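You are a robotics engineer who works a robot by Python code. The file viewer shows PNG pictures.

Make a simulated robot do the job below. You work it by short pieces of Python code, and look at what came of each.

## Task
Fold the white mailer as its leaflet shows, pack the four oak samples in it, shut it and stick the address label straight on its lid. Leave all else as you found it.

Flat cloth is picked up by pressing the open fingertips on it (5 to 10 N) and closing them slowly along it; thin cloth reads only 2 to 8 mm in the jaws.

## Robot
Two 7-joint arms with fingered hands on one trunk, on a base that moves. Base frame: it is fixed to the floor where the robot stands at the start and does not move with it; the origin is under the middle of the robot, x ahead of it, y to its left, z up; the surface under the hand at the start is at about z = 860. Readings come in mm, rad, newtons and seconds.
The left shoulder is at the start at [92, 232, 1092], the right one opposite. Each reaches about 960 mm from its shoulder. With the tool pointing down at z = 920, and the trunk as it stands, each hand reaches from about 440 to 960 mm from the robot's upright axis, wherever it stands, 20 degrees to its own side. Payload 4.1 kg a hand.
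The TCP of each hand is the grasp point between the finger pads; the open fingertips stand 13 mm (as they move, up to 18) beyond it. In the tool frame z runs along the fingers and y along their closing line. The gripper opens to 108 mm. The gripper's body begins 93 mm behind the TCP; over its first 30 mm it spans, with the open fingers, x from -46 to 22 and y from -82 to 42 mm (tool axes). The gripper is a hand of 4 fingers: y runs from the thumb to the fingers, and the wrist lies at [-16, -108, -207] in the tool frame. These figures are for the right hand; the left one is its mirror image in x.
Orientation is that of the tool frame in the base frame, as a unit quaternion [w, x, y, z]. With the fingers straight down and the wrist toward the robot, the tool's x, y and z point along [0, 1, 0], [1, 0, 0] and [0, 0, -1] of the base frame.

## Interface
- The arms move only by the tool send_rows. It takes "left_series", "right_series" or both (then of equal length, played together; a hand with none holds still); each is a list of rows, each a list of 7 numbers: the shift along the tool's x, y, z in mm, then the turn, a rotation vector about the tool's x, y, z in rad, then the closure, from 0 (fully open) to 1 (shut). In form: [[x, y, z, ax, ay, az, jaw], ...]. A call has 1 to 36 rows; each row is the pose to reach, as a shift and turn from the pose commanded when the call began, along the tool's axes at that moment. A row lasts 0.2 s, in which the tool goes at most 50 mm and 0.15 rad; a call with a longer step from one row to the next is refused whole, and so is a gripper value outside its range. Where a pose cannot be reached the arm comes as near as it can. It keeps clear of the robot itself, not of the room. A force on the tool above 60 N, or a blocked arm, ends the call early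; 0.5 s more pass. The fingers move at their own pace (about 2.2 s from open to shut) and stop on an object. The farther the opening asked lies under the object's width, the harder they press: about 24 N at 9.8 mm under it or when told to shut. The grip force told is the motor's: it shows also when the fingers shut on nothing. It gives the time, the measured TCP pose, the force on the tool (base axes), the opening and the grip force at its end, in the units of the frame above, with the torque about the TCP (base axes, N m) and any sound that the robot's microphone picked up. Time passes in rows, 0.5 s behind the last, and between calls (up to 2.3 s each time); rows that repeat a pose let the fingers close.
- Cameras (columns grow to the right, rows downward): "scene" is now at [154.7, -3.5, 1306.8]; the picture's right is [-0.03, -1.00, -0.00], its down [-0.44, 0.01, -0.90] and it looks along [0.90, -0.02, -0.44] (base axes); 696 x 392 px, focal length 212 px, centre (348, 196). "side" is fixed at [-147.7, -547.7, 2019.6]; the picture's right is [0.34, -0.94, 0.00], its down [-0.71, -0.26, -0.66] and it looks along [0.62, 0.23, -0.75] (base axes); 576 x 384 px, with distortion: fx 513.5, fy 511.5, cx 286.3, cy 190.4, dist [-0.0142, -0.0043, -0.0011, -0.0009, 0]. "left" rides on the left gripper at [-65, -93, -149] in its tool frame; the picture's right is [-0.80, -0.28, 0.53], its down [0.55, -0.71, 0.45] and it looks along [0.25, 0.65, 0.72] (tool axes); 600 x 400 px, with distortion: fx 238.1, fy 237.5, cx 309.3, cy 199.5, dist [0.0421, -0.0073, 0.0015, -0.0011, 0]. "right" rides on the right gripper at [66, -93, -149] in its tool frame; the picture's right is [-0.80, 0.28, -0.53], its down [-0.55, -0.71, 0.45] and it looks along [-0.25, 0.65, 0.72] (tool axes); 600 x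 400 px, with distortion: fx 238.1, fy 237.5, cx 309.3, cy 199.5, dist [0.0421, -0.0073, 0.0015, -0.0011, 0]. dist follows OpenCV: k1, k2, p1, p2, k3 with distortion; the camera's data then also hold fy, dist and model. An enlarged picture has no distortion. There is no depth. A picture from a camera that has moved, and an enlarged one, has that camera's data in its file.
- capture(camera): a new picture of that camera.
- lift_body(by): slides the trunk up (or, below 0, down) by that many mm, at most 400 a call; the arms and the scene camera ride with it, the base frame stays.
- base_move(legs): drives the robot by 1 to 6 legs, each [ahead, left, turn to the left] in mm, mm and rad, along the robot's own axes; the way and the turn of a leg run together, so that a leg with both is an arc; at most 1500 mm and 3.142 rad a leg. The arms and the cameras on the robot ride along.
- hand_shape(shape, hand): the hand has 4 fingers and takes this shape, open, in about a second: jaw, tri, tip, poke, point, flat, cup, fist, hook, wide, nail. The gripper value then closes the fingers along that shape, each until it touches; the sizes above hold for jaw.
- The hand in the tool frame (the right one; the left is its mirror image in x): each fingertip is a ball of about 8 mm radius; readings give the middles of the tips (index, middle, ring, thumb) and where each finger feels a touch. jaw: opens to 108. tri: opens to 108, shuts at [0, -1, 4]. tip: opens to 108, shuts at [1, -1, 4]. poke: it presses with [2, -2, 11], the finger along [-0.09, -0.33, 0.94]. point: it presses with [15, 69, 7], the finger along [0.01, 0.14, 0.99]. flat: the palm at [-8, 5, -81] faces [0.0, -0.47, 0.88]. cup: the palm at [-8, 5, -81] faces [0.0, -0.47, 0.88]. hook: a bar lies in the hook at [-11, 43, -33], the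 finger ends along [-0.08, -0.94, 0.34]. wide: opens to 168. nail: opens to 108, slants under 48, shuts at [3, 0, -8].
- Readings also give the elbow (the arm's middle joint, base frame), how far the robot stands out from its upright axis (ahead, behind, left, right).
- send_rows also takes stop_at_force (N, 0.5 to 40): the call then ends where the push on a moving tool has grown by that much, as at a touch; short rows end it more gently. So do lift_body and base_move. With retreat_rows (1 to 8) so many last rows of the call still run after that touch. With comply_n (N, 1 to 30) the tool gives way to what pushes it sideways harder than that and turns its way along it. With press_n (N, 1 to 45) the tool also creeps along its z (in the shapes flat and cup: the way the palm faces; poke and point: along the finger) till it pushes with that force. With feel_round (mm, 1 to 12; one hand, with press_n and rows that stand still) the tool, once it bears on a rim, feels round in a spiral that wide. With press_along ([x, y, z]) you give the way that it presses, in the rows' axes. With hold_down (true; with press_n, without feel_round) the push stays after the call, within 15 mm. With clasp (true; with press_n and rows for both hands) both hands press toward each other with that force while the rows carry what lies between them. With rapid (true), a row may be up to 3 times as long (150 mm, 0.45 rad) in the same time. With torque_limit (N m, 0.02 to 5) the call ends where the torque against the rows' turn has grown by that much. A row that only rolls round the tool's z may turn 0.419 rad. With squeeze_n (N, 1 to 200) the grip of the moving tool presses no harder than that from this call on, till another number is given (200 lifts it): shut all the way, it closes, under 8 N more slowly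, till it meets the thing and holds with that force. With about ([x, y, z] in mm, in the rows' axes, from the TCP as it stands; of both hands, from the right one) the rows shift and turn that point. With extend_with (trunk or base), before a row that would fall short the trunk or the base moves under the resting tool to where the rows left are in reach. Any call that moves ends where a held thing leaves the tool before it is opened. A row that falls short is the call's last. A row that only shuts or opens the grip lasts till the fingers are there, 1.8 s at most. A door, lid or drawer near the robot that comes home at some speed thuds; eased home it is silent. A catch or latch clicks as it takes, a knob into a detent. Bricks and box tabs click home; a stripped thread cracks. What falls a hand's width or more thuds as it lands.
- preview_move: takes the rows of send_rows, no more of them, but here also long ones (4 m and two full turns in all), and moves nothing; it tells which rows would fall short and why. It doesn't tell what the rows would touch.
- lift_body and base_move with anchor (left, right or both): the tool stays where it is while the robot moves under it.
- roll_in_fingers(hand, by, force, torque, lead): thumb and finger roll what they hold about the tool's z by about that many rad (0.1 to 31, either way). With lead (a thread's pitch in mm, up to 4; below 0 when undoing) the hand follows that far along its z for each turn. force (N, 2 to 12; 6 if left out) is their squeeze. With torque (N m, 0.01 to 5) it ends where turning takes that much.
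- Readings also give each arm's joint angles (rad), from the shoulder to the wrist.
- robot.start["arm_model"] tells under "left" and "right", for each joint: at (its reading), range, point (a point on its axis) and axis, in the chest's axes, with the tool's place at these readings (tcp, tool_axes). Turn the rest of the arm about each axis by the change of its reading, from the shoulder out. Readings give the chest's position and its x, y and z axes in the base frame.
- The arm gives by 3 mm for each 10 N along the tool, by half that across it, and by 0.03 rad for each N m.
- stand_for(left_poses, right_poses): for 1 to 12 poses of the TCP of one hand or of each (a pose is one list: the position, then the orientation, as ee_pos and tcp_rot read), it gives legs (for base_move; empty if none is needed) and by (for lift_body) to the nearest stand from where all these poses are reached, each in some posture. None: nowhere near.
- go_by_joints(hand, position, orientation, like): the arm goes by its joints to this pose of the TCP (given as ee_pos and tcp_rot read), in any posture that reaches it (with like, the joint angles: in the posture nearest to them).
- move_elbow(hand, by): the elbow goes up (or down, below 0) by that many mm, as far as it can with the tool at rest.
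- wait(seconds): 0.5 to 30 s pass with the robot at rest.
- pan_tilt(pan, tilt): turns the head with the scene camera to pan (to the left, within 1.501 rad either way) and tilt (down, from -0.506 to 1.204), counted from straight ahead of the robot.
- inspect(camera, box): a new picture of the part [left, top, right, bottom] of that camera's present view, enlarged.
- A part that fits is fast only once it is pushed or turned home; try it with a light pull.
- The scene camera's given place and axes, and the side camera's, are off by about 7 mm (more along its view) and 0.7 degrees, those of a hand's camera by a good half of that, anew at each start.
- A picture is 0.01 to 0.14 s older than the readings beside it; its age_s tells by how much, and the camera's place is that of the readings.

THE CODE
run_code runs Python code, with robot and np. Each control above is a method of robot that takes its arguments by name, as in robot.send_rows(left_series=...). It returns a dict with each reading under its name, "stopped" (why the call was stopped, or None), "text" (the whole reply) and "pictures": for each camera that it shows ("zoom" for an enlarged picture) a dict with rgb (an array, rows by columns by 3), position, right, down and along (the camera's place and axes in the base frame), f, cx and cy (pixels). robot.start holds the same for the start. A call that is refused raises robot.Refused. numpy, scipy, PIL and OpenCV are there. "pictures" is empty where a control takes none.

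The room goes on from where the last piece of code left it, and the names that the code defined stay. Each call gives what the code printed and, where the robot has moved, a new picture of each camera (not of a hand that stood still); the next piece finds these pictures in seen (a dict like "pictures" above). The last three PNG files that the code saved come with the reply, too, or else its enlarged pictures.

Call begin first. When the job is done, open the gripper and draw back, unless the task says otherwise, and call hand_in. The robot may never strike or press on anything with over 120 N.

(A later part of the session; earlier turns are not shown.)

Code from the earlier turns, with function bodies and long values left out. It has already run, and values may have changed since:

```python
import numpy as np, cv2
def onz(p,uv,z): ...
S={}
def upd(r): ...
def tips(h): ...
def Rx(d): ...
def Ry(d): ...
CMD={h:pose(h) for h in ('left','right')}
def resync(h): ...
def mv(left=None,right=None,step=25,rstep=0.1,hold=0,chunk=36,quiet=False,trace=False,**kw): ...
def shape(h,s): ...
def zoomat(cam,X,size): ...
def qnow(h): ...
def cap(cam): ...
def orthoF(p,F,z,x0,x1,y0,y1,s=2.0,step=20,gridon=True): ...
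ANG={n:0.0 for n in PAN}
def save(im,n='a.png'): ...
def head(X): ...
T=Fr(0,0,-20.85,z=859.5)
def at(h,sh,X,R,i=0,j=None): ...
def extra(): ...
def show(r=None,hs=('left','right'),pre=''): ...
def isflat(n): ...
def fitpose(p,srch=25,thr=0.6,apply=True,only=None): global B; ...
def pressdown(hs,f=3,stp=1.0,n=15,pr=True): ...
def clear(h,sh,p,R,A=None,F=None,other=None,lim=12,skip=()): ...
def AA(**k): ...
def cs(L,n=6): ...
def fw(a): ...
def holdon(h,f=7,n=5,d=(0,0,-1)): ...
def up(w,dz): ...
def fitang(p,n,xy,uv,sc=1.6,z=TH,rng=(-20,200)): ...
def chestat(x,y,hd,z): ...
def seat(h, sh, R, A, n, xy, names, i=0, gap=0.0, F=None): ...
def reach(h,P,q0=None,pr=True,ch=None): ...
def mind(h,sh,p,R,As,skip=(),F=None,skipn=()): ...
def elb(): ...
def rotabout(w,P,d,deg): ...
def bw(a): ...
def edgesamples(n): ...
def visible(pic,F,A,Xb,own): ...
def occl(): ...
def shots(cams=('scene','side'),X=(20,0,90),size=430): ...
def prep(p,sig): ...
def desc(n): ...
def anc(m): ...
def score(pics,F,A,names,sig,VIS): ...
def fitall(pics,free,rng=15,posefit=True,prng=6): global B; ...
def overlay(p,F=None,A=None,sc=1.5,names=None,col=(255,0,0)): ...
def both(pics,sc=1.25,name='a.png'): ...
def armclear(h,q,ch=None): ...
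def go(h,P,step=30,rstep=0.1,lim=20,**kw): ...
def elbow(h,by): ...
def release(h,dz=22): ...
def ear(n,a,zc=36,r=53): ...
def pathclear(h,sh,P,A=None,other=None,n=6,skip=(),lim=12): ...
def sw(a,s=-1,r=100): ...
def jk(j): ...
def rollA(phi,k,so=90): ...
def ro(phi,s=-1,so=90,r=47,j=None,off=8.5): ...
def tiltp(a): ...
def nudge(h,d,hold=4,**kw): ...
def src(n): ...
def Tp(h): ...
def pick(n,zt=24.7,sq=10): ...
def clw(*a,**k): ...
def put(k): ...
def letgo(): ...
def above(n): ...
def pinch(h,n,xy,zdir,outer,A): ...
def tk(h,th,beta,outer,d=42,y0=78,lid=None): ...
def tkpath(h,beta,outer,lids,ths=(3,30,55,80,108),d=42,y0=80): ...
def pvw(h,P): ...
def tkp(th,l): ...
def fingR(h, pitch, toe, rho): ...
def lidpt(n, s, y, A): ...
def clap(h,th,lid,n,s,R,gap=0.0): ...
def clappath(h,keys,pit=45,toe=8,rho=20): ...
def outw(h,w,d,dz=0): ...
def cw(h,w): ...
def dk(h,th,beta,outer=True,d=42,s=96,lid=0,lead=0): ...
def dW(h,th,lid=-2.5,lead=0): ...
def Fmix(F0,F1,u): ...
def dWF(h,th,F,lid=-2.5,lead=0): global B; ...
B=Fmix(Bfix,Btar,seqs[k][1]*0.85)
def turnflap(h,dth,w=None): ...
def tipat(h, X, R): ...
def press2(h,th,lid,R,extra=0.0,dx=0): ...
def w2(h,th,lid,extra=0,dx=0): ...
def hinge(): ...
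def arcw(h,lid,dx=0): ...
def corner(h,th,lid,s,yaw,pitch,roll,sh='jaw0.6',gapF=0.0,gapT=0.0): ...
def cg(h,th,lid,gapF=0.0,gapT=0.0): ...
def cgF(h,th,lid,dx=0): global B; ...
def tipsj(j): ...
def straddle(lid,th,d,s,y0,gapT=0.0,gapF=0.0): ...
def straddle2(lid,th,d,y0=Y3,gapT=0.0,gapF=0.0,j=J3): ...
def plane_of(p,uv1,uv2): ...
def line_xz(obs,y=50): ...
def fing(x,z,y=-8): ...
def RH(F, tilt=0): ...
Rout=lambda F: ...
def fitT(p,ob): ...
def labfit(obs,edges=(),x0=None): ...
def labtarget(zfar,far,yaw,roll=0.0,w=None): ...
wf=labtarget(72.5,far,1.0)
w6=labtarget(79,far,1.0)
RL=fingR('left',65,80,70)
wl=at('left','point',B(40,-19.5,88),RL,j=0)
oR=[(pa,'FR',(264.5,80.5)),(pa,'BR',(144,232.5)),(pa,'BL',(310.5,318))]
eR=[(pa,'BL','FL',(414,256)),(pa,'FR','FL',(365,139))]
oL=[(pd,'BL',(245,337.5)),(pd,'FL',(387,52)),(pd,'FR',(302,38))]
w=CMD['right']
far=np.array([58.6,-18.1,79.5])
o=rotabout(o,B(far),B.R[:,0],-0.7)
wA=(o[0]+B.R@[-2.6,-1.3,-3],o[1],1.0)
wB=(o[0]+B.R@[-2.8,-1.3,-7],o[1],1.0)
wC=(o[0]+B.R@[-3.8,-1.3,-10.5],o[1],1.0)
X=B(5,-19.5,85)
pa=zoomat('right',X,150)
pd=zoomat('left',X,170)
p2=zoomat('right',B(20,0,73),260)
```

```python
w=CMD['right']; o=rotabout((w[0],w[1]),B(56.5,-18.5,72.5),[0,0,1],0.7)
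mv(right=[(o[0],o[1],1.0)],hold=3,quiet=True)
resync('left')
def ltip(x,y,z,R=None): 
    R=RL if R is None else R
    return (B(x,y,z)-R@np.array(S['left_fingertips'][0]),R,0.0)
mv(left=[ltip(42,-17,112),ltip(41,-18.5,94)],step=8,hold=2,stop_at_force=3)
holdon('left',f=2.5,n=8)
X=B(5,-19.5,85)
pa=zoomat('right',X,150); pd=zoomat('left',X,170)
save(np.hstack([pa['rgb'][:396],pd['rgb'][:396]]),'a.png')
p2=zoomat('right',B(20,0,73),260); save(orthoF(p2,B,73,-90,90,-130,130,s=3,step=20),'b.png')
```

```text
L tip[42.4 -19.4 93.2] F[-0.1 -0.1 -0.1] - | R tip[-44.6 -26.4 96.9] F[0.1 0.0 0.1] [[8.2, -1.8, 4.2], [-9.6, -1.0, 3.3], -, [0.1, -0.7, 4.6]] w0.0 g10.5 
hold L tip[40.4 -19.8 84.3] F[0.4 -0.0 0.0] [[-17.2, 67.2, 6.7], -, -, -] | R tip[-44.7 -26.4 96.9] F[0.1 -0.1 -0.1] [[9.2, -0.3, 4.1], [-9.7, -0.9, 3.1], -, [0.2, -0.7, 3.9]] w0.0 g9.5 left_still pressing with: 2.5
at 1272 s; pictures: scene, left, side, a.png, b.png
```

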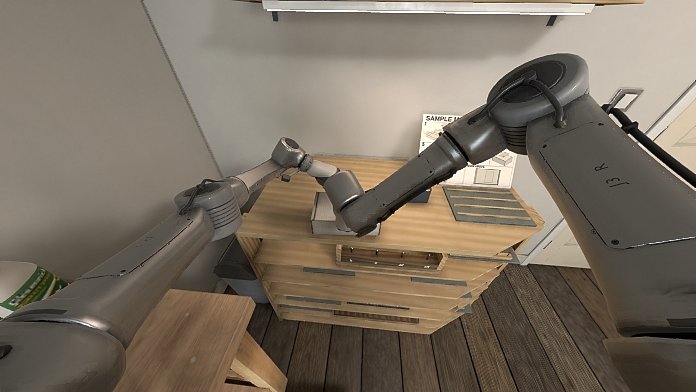

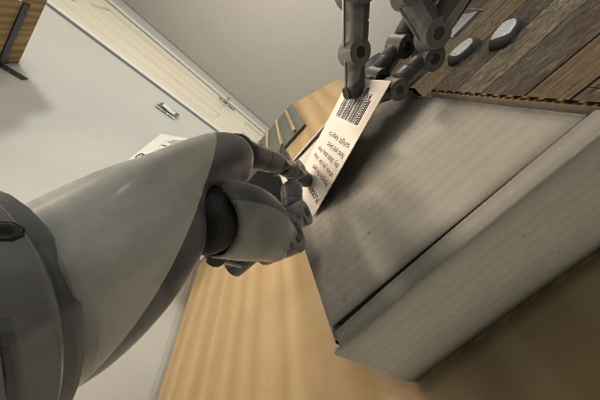

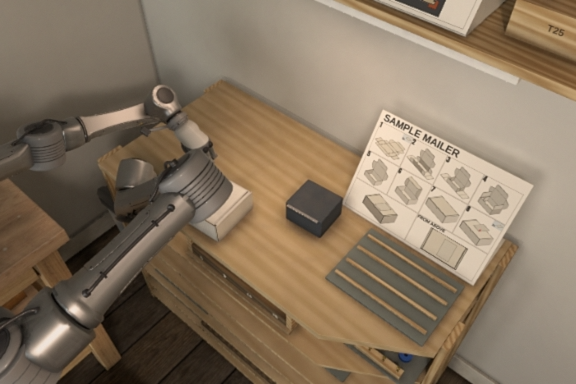

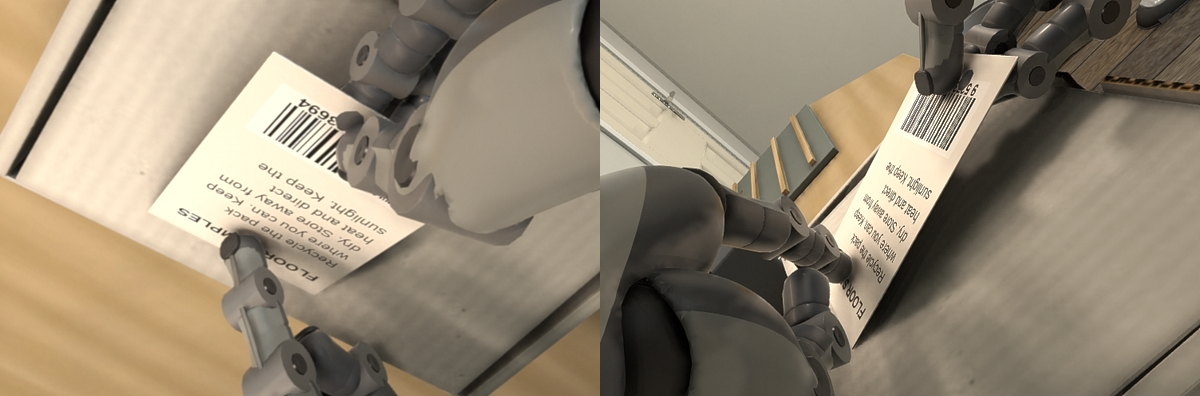

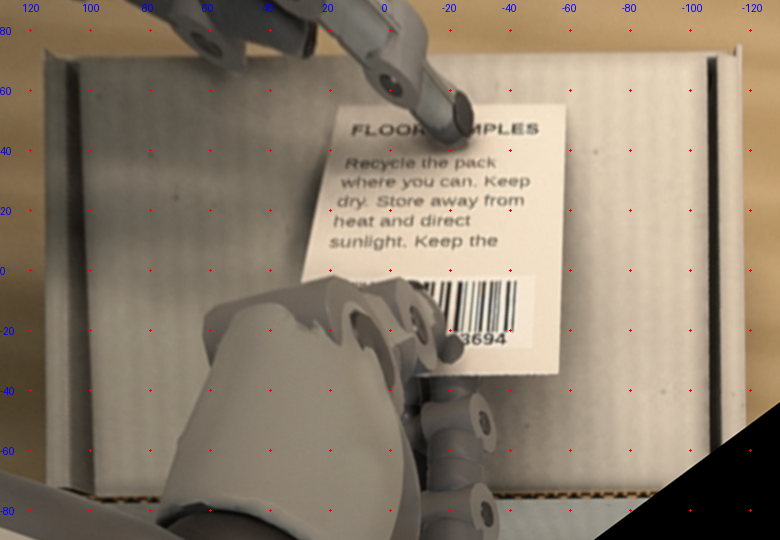

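```python
r=upd(robot.wait(seconds=1.0)); show(); print(r.get('left_mean force'),r.get('right_mean force'))
w=CMD['right']
mv(right=[(w[0],w[1],0.92)],hold=3)
r=upd(robot.wait(seconds=0.8)); show(); print(r.get('left_mean force'),r.get('right_mean force'))
X=B(5,-19.5,85)
pa=zoomat('right',X,150); pd=zoomat('left',X,170)
save(np.hstack([pa['rgb'][:396],pd['rgb'][:396]]),'a.png')
p2=zoomat('right',B(20,0,73),260); save(orthoF(p2,B,73,-90,90,-130,130,s=3,step=20),'b.png')
```

```text
L tip[41.7 -19.1 86.1] F[-0.0 -0.6 1.3] [[-17.5, 68.4, 4.2], -, -, -] | R tip[-44.7 -26.5 96.9] F[-0.0 -0.1 -0.3] [[9.4, -0.9, 3.6], [-11.1, -1.4, 2.4], -, [1.2, -0.9, 3.8]] w0.0 g10.6 left_still pressing with: 2.5
[-0.21, -0.56, 1.32] [-0.03, -0.08, -0.29]
 L tip[41.8 -19.6 84.8] F[0.3 -0.5 2.4] [[-17.1, 66.6, 4.9], -, -, -] | R tip[-46.8 -26.9 90.7] F[-0.1 0.1 -0.4] - w6.2 g0.1 left_still pressing with: 2.5
 L tip[41.3 -17.7 85.4] F[0.4 -0.7 2.2] [[-17.2, 68.1, 4.8], -, -, -] | R tip[-46.8 -27.0 90.7] F[0.0 -0.1 -0.4] - w6.2 g0.1 left_still pressing with: 2.5
[0.18, -0.81, 2.2] [0.01, -0.09, -0.41]
at 1275 s; pictures: scene, right, left, side, a.png, b.png
```

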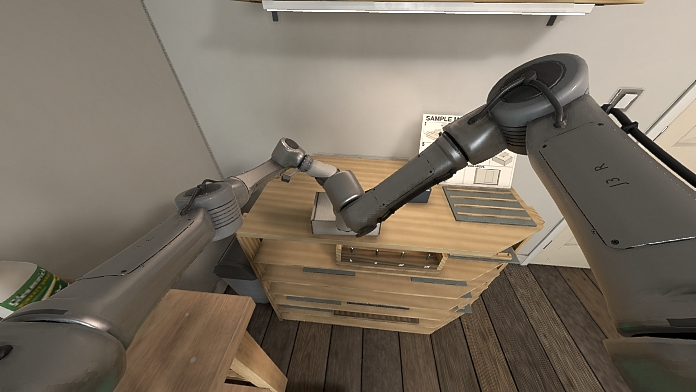

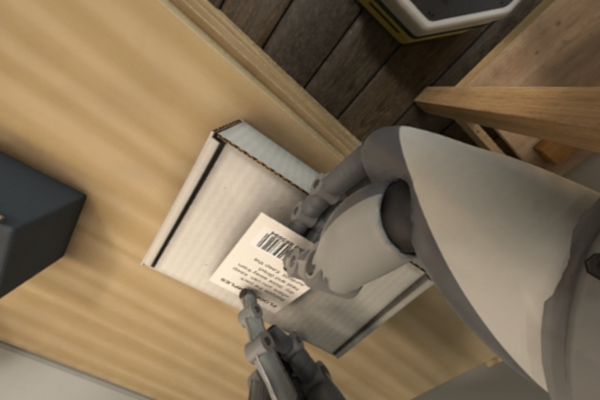

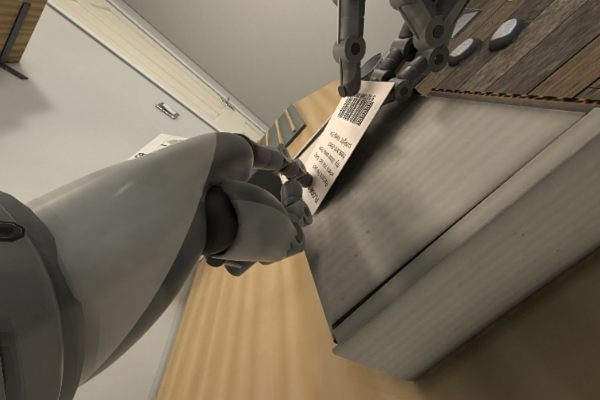

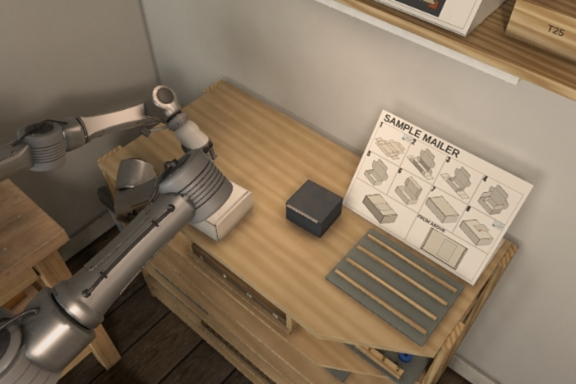

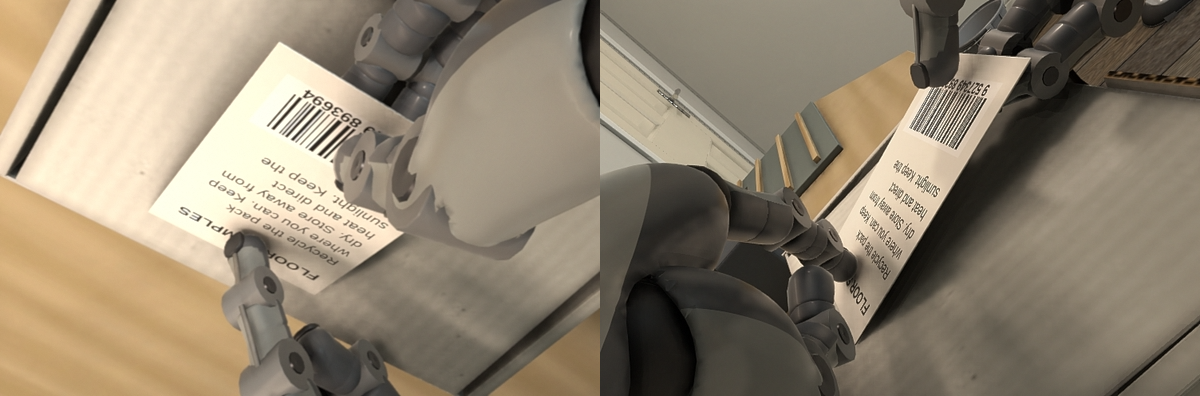

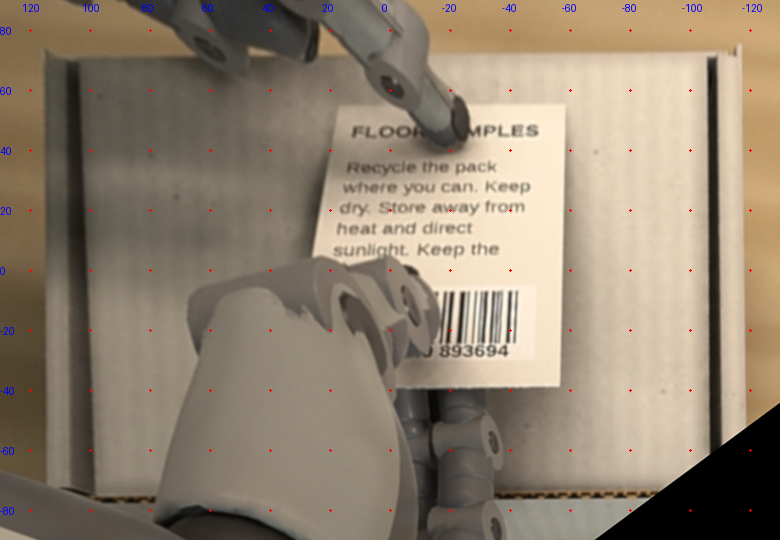

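```python
w=CMD['right']
r=mv(right=[(w[0]+B.R@[-8,0,1],w[1],0.92)],step=1.5,hold=1)
pa=zoomat('right',X,150); pd=zoomat('left',X,170)
save(np.hstack([pa['rgb'][:396],pd['rgb'][:396]]),'a.png')
r=mv(right=[(w[0]+B.R@[-32,0,1.5],w[1],0.92)],step=1.2,hold=3)
pa=zoomat('right',X,150); pd=zoomat('left',X,170)
save(np.hstack([pa['rgb'][:396],pd['rgb'][:396]]),'b.png')
p2=zoomat('right',B(0,0,73),280); save(orthoF(p2,B,72,-90,90,-130,130,s=3,step=20),'c.png')
```

```text
L tip[42.2 -17.7 85.5] F[0.1 1.0 3.1] [[-17.8, 65.7, 5.6], -, -, -] | R tip[-56.4 -26.4 91.1] F[-0.6 -0.1 -1.2] - w7.2 g0.0 left_still pressing with: 2.5
 L tip[40.5 -19.1 79.0] F[-0.1 -0.0 3.2] [[-15.8, 65.7, 4.6], -, -, -] | R tip[-81.5 -28.1 93.0] F[0.3 -0.3 0.1] - w8.3 g0.0 left_still pressing with: 2.5
at 1282 s; pictures: scene, right, left, side, a.png, b.png, c.png
```

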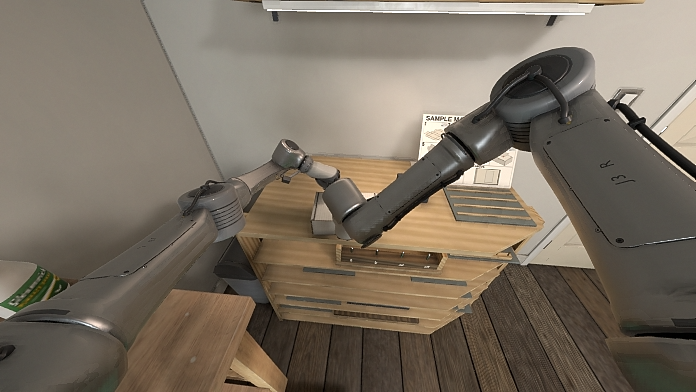

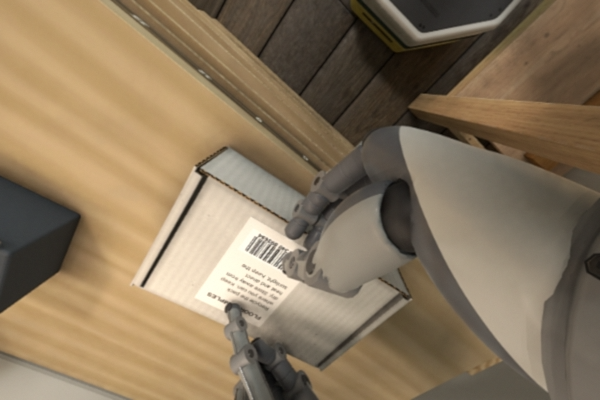

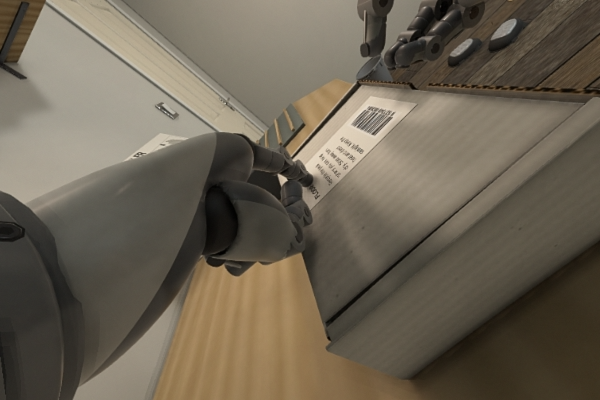

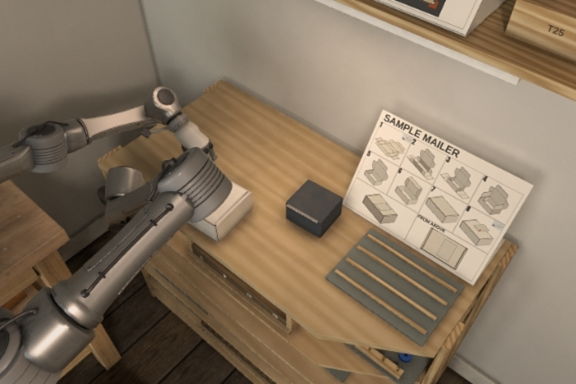

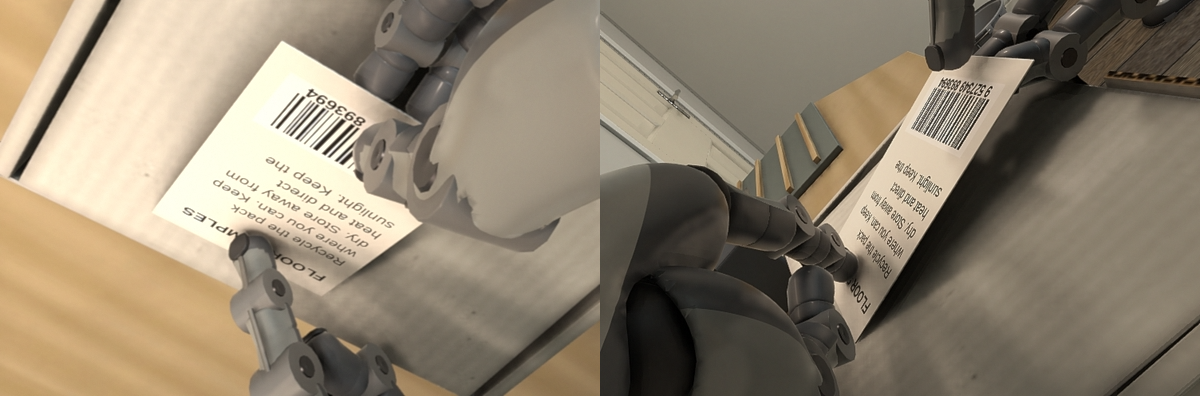

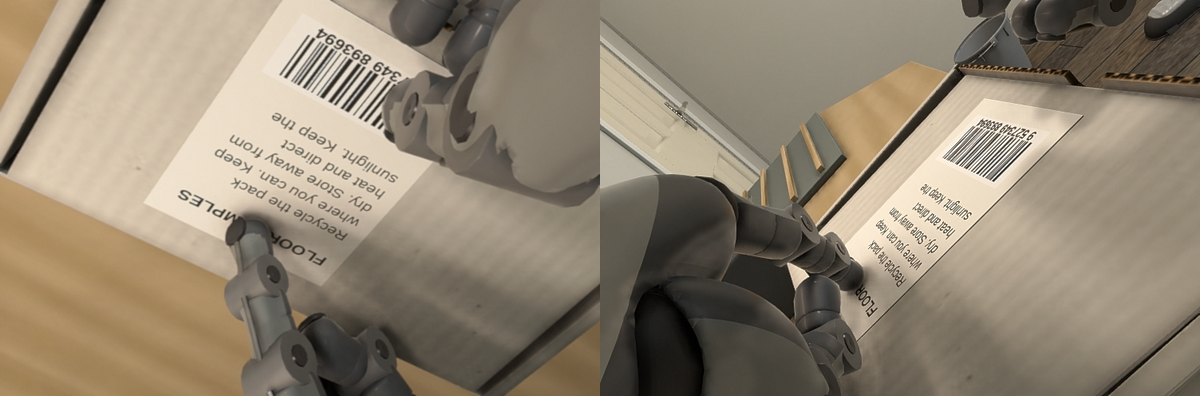

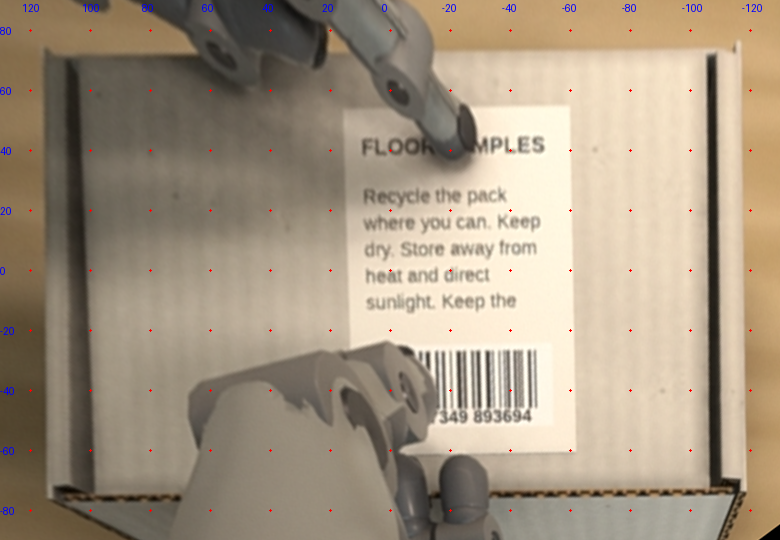

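```python
holdon('left',f=7,n=8)
w=CMD['right']
go('right',[(w[0]+B.R@[-30,0,30],w[1],0.6),(B(-110,-190,190),RH(B,30),0.6)],quiet=True)
release('left',dz=18); show()
def pressat(x,y,f=7):
    mv(left=[ltip(x,y,97)],step=15,quiet=True); mv(left=[ltip(x,y,85)],step=4,hold=1,quiet=True)
    R=CMD['left'][1]; al=[float(v) for v in R.T@np.array([0,0,-1.])]
    r=upd(robot.send_rows(left_series=[[0,0,0,0,0,0,0.0]]*12,press_n=f,press_along=al)); resync('left')
    print((x,y),np.round(B.inv(tips('left')[0]),1),r.get('left_mean force'),extra())
    release('left',dz=18)
for x,y in ((-2,-22),(-42,-22)):
    pressat(x,y)
pb=zoomat('scene',B(0,0,72),220); save(pb['rgb'],'a.png')
```

```text
hold L tip[41.0 -19.0 78.4] F[0.1 0.4 5.2] [[-14.9, 66.3, 5.7], -, -, -] | R tip[-81.8 -28.0 93.1] F[-0.1 -0.1 -0.0] - w8.3 g0.0 left_still pressing with: 7
 L tip[42.2 -18.3 92.0] F[0.7 0.6 -0.5] - | R tip[-122.9 -201.1 164.5] F[-0.3 0.4 -0.5] - w41.4 g0.0 
(-2, -22) [ -3.5 -23.7  77.1] [0.22, 0.74, 4.41] 
(-42, -22) [-42.9 -23.5  74.9] [0.34, 0.62, 4.3]
at 1304 s; pictures: scene, right, left, side, a.png
```

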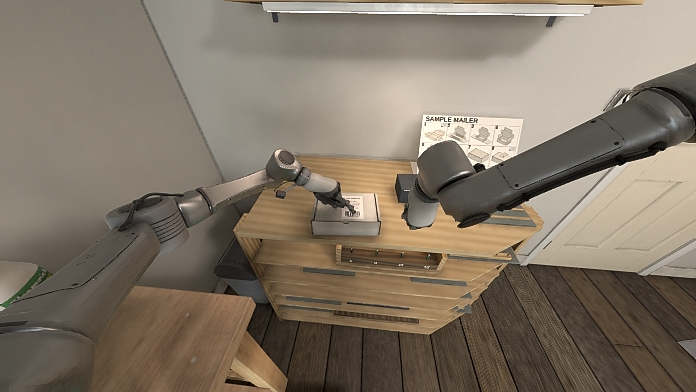

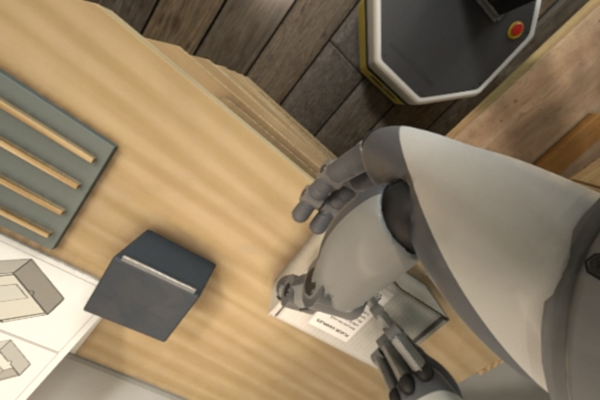

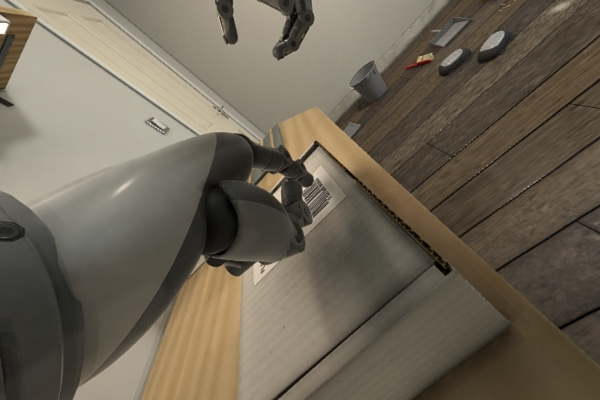

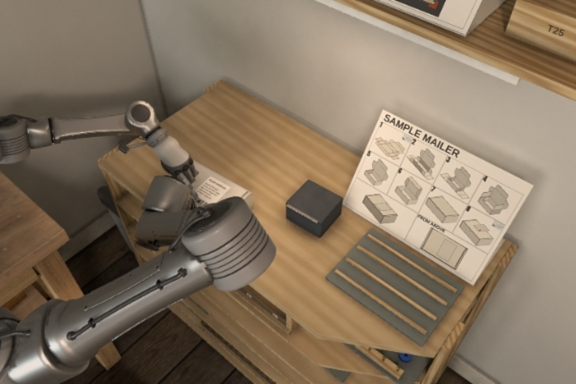

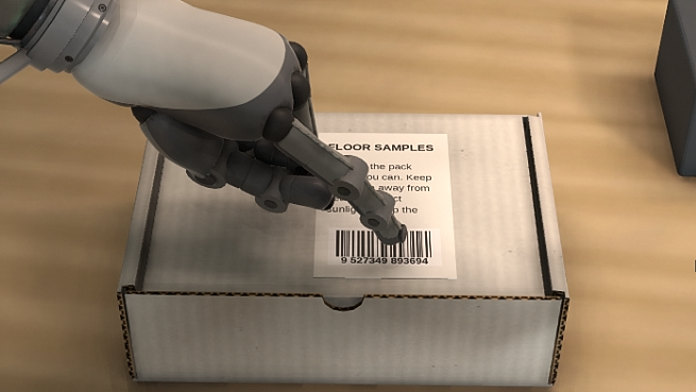

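```python
def pressat(x,y,f=8):
    mv(left=[ltip(x,y,95)],step=15,quiet=True); mv(left=[ltip(x,y,82)],step=4,hold=1,quiet=True)
    R=CMD['left'][1]; al=[float(v) for v in R.T@np.array([0,0,-1.])]
    for k in range(2): r=upd(robot.send_rows(left_series=[[0,0,0,0,0,0,0.0]]*7,press_n=f,press_along=al))
    resync('left'); print((x,y),np.round(B.inv(tips('left')[0]),1),r.get('left_mean force'),extra())
    release('left',dz=18)
for x,y in ((-46,3),(-46,-48),(42,-48),(42,3),(-2,-22)):
    pressat(x,y)
pb=zoomat('scene',B(0,0,72),220); save(pb['rgb'],'a.png')
```

```text
(-46, 3) [-46.6   5.3  74.4] [0.6, 0.99, 7.99] 
(-46, -48) [-44.  -49.4  76.6] [-0.08, -0.38, 8.4] 
(42, -48) [ 40.6 -50.5  77.8] [0.25, -0.24, 8.2] 
(42, 3) [41.6  2.1 78.9] [0.56, 0.6, 8.35] 
(-2, -22) [ -1.3 -24.7  78.4] [1.16, -0.31, 7.72]
at 1344 s; pictures: scene, left, side, a.png
```

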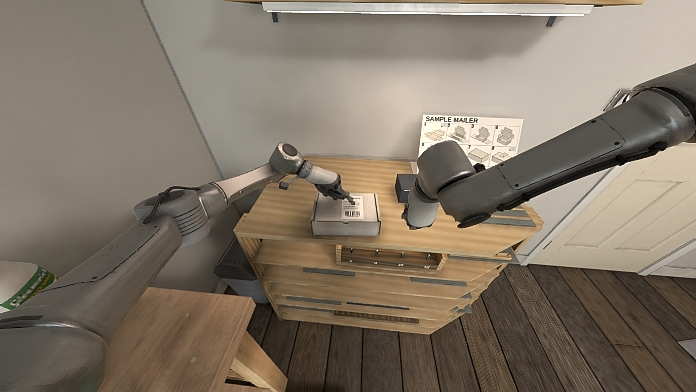

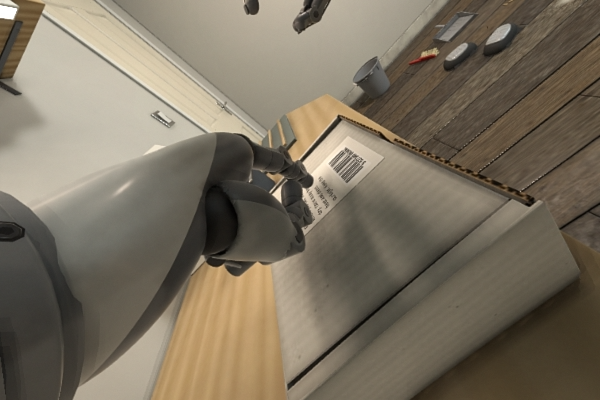

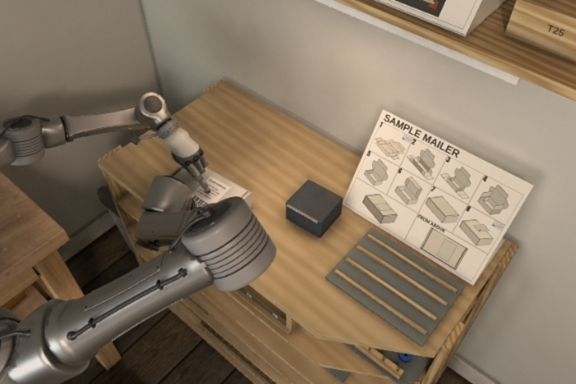

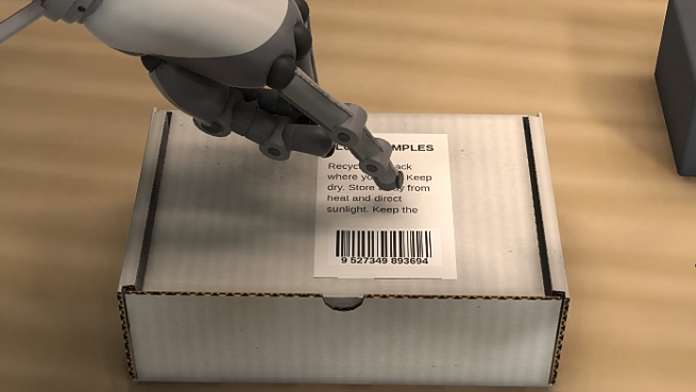

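```python
def labmeas(name):
    p=zoomat('scene',B(0,0,72),220); im=orthoF(p,B,70.5,-95,95,-135,135,s=3,step=20); return p,im
p0,im0=labmeas('x')
mv(left=[ltip(-25,-21,95)],step=15,quiet=True); mv(left=[ltip(-25,-21,81)],step=4,hold=1,quiet=True)
R=CMD['left'][1]; al=[float(v) for v in R.T@np.array([0,0,-1.])]
r=upd(robot.send_rows(left_series=[[0,0,0,0,0,0,0.0]]*8,press_n=5,press_along=al)); resync('left'); show()
d=R.T@B.R[:,0]
r=upd(robot.send_rows(left_series=[[float(v) for v in d*s]+[0,0,0,0.0] for s in (1.5,3,4.5,6,7.5,9,10.5,12)],press_n=5,press_along=al)); resync('left'); show()
release('left',dz=18)
go('left',[ltip(20,60,170),(B(0,290,230),CMD['left'][1],0.0)],quiet=True)
p1,im1=labmeas('y')
save(np.hstack([im0,im1]),'a.png')
```

```text
L tip[-26.1 -21.8 77.7] F[0.3 1.0 2.9] [[-15.1, 67.6, 4.8], -, -, -] | R tip[-123.2 -200.7 164.6] F[0.0 -0.0 -0.0] - w41.4 g0.0 
 L tip[-15.2 -23.3 76.7] F[-2.4 0.0 5.0] [[-15.9, 67.3, 4.9], -, -, -] | R tip[-123.6 -200.8 164.9] F[0.2 0.3 -0.5] - w41.4 g0.0
at 1355 s; pictures: scene, left, side, a.png
```

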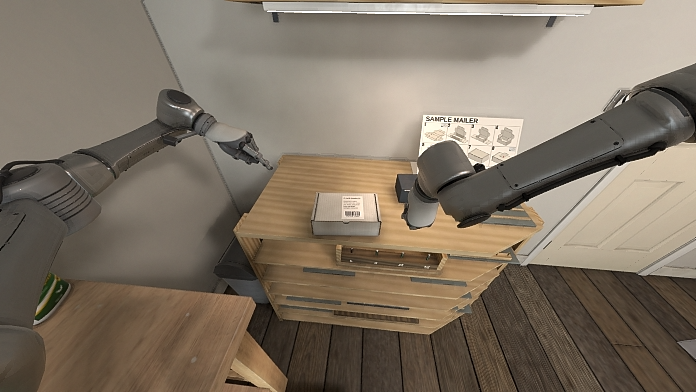

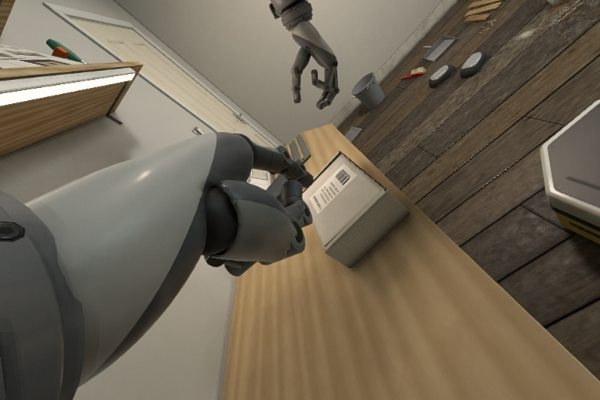

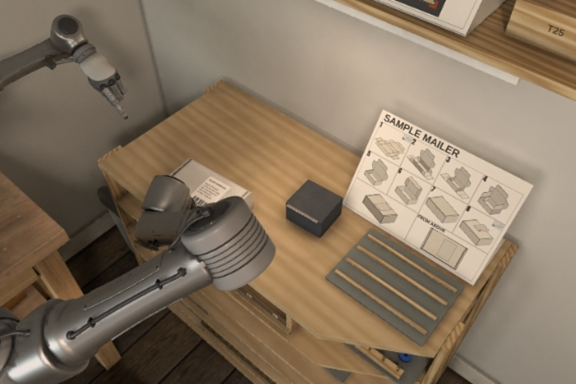

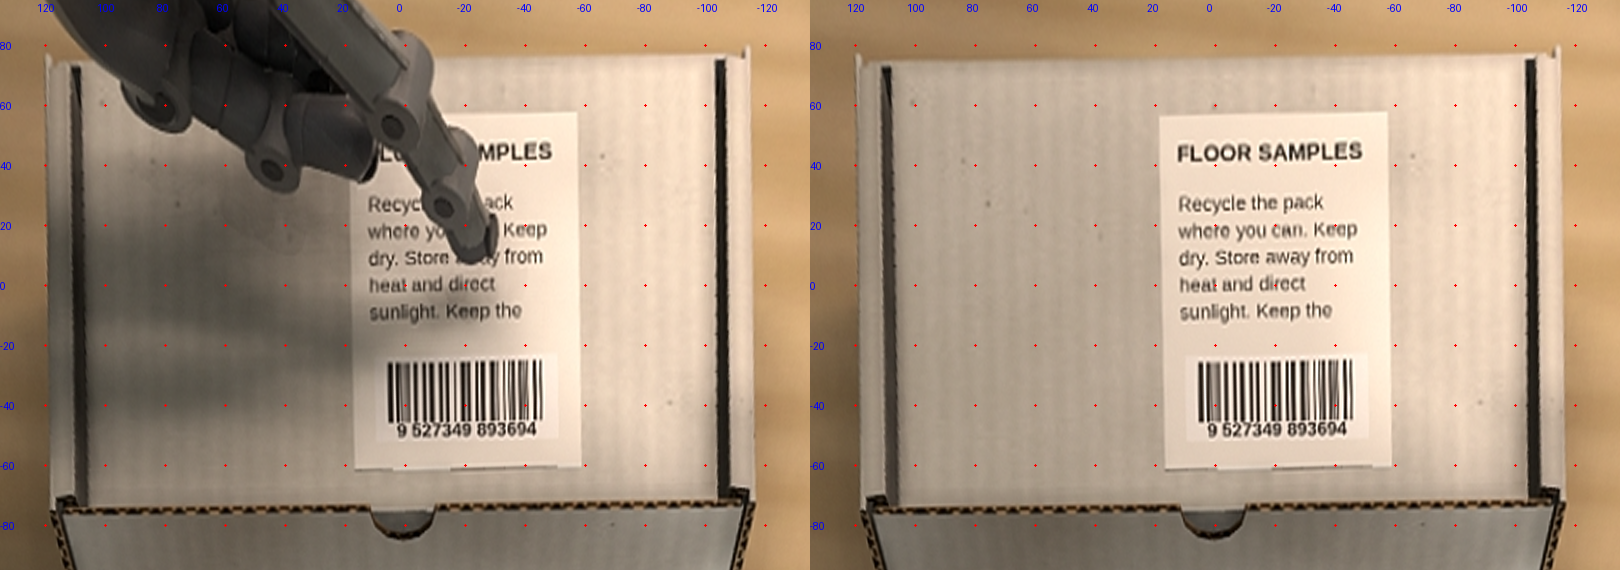

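```python
go('right',[(T(540,-120,300),T.R@Ry(30)@Rx(-45)@T.R.T@Rout(T),0.0),(T(520,-180,320),T.R@Ry(40)@T.R.T@Rout(T),0.0)],quiet=True)
go('left',[(T(540,520,320),CMD['left'][1],0.0)],quiet=True)
shape('left','jaw'); shape('right','jaw')
mv(left=[(CMD['left'][0],CMD['left'][1],0.0)],right=[(CMD['right'][0],CMD['right'][1],0.0)],hold=2,squeeze_n=200)
r=upd(robot.wait(seconds=25)); print(extra(),S['left_width'],S['right_width'],armclear('left',qnow('left')),armclear('right',qnow('right')))
head(B(0,0,60))
pics=shots(X=(0,0,55),size=230); fitall(pics,['lid'],rng=4,prng=2)
save(np.hstack([pics[0]['rgb'][:384],pics[1]['rgb'][:384]]),'a.png')
s0=robot.start['pictures']['side']['rgb']; s1=cap('side')['rgb']
save(np.hstack([s0,s1]),'b.png')
print(np.round(T.inv(B.o),1),B.yaw-T.yaw)
```

```text
L tip[-69.6 236.0 332.2] F[0.4 0.1 -0.3] - | R tip[-120.7 -349.0 311.5] F[-0.0 0.3 0.1] - 
 105.3 105.0 (118.77836756884741, 'spray') (399.18431253339566, 'shelf')
pose [-1.0 1.1 0.6] {'lid': 93.0}
[610.4 233.2   0. ] 5.081237211231606
at 1389 s; pictures: scene, right, left, side, a.png, b.png
```

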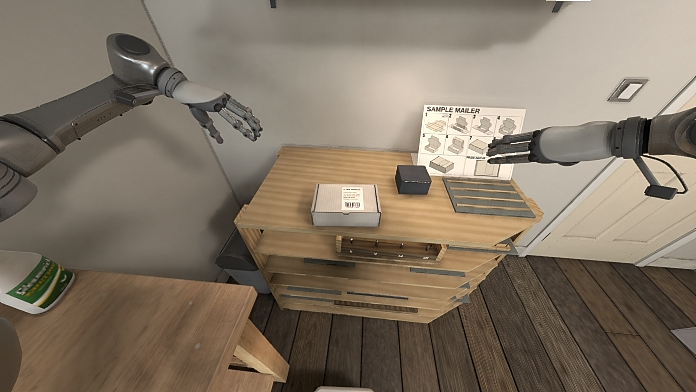

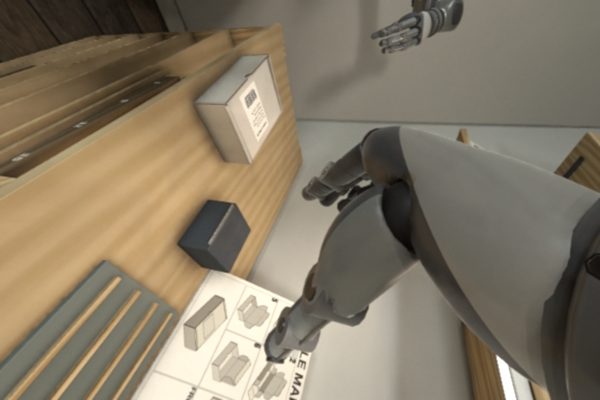

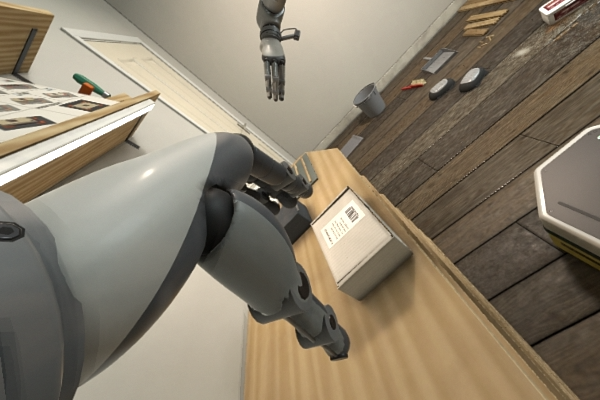

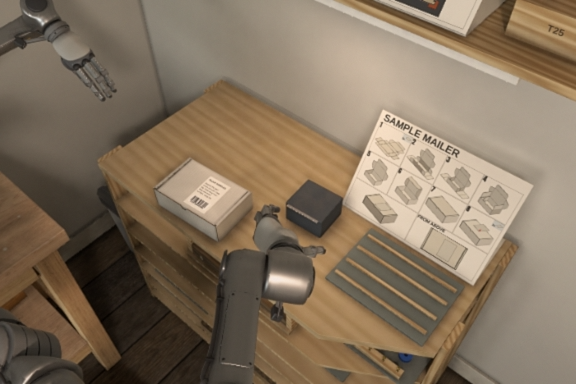

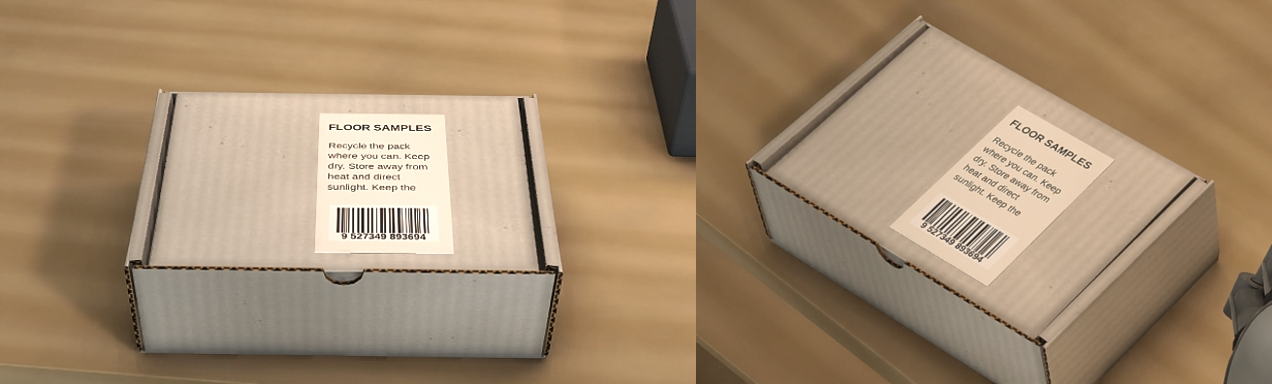

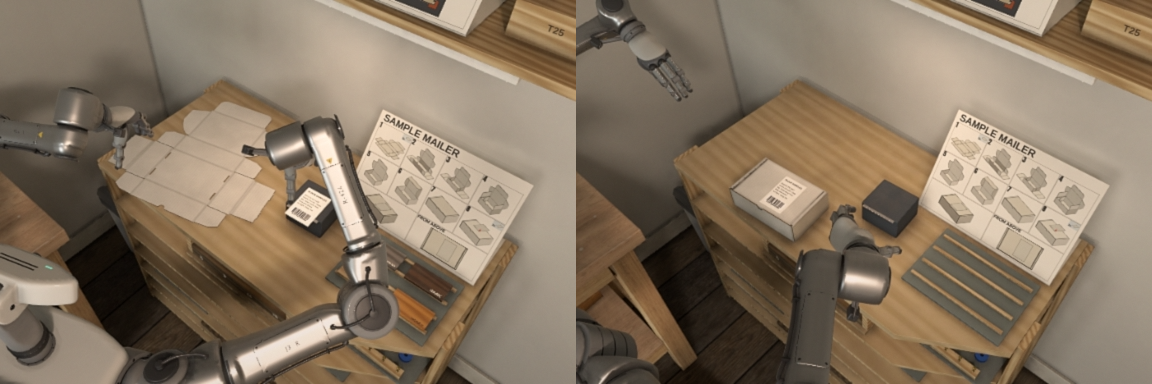

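Request:
hand_in()

```text
Handed in.
```

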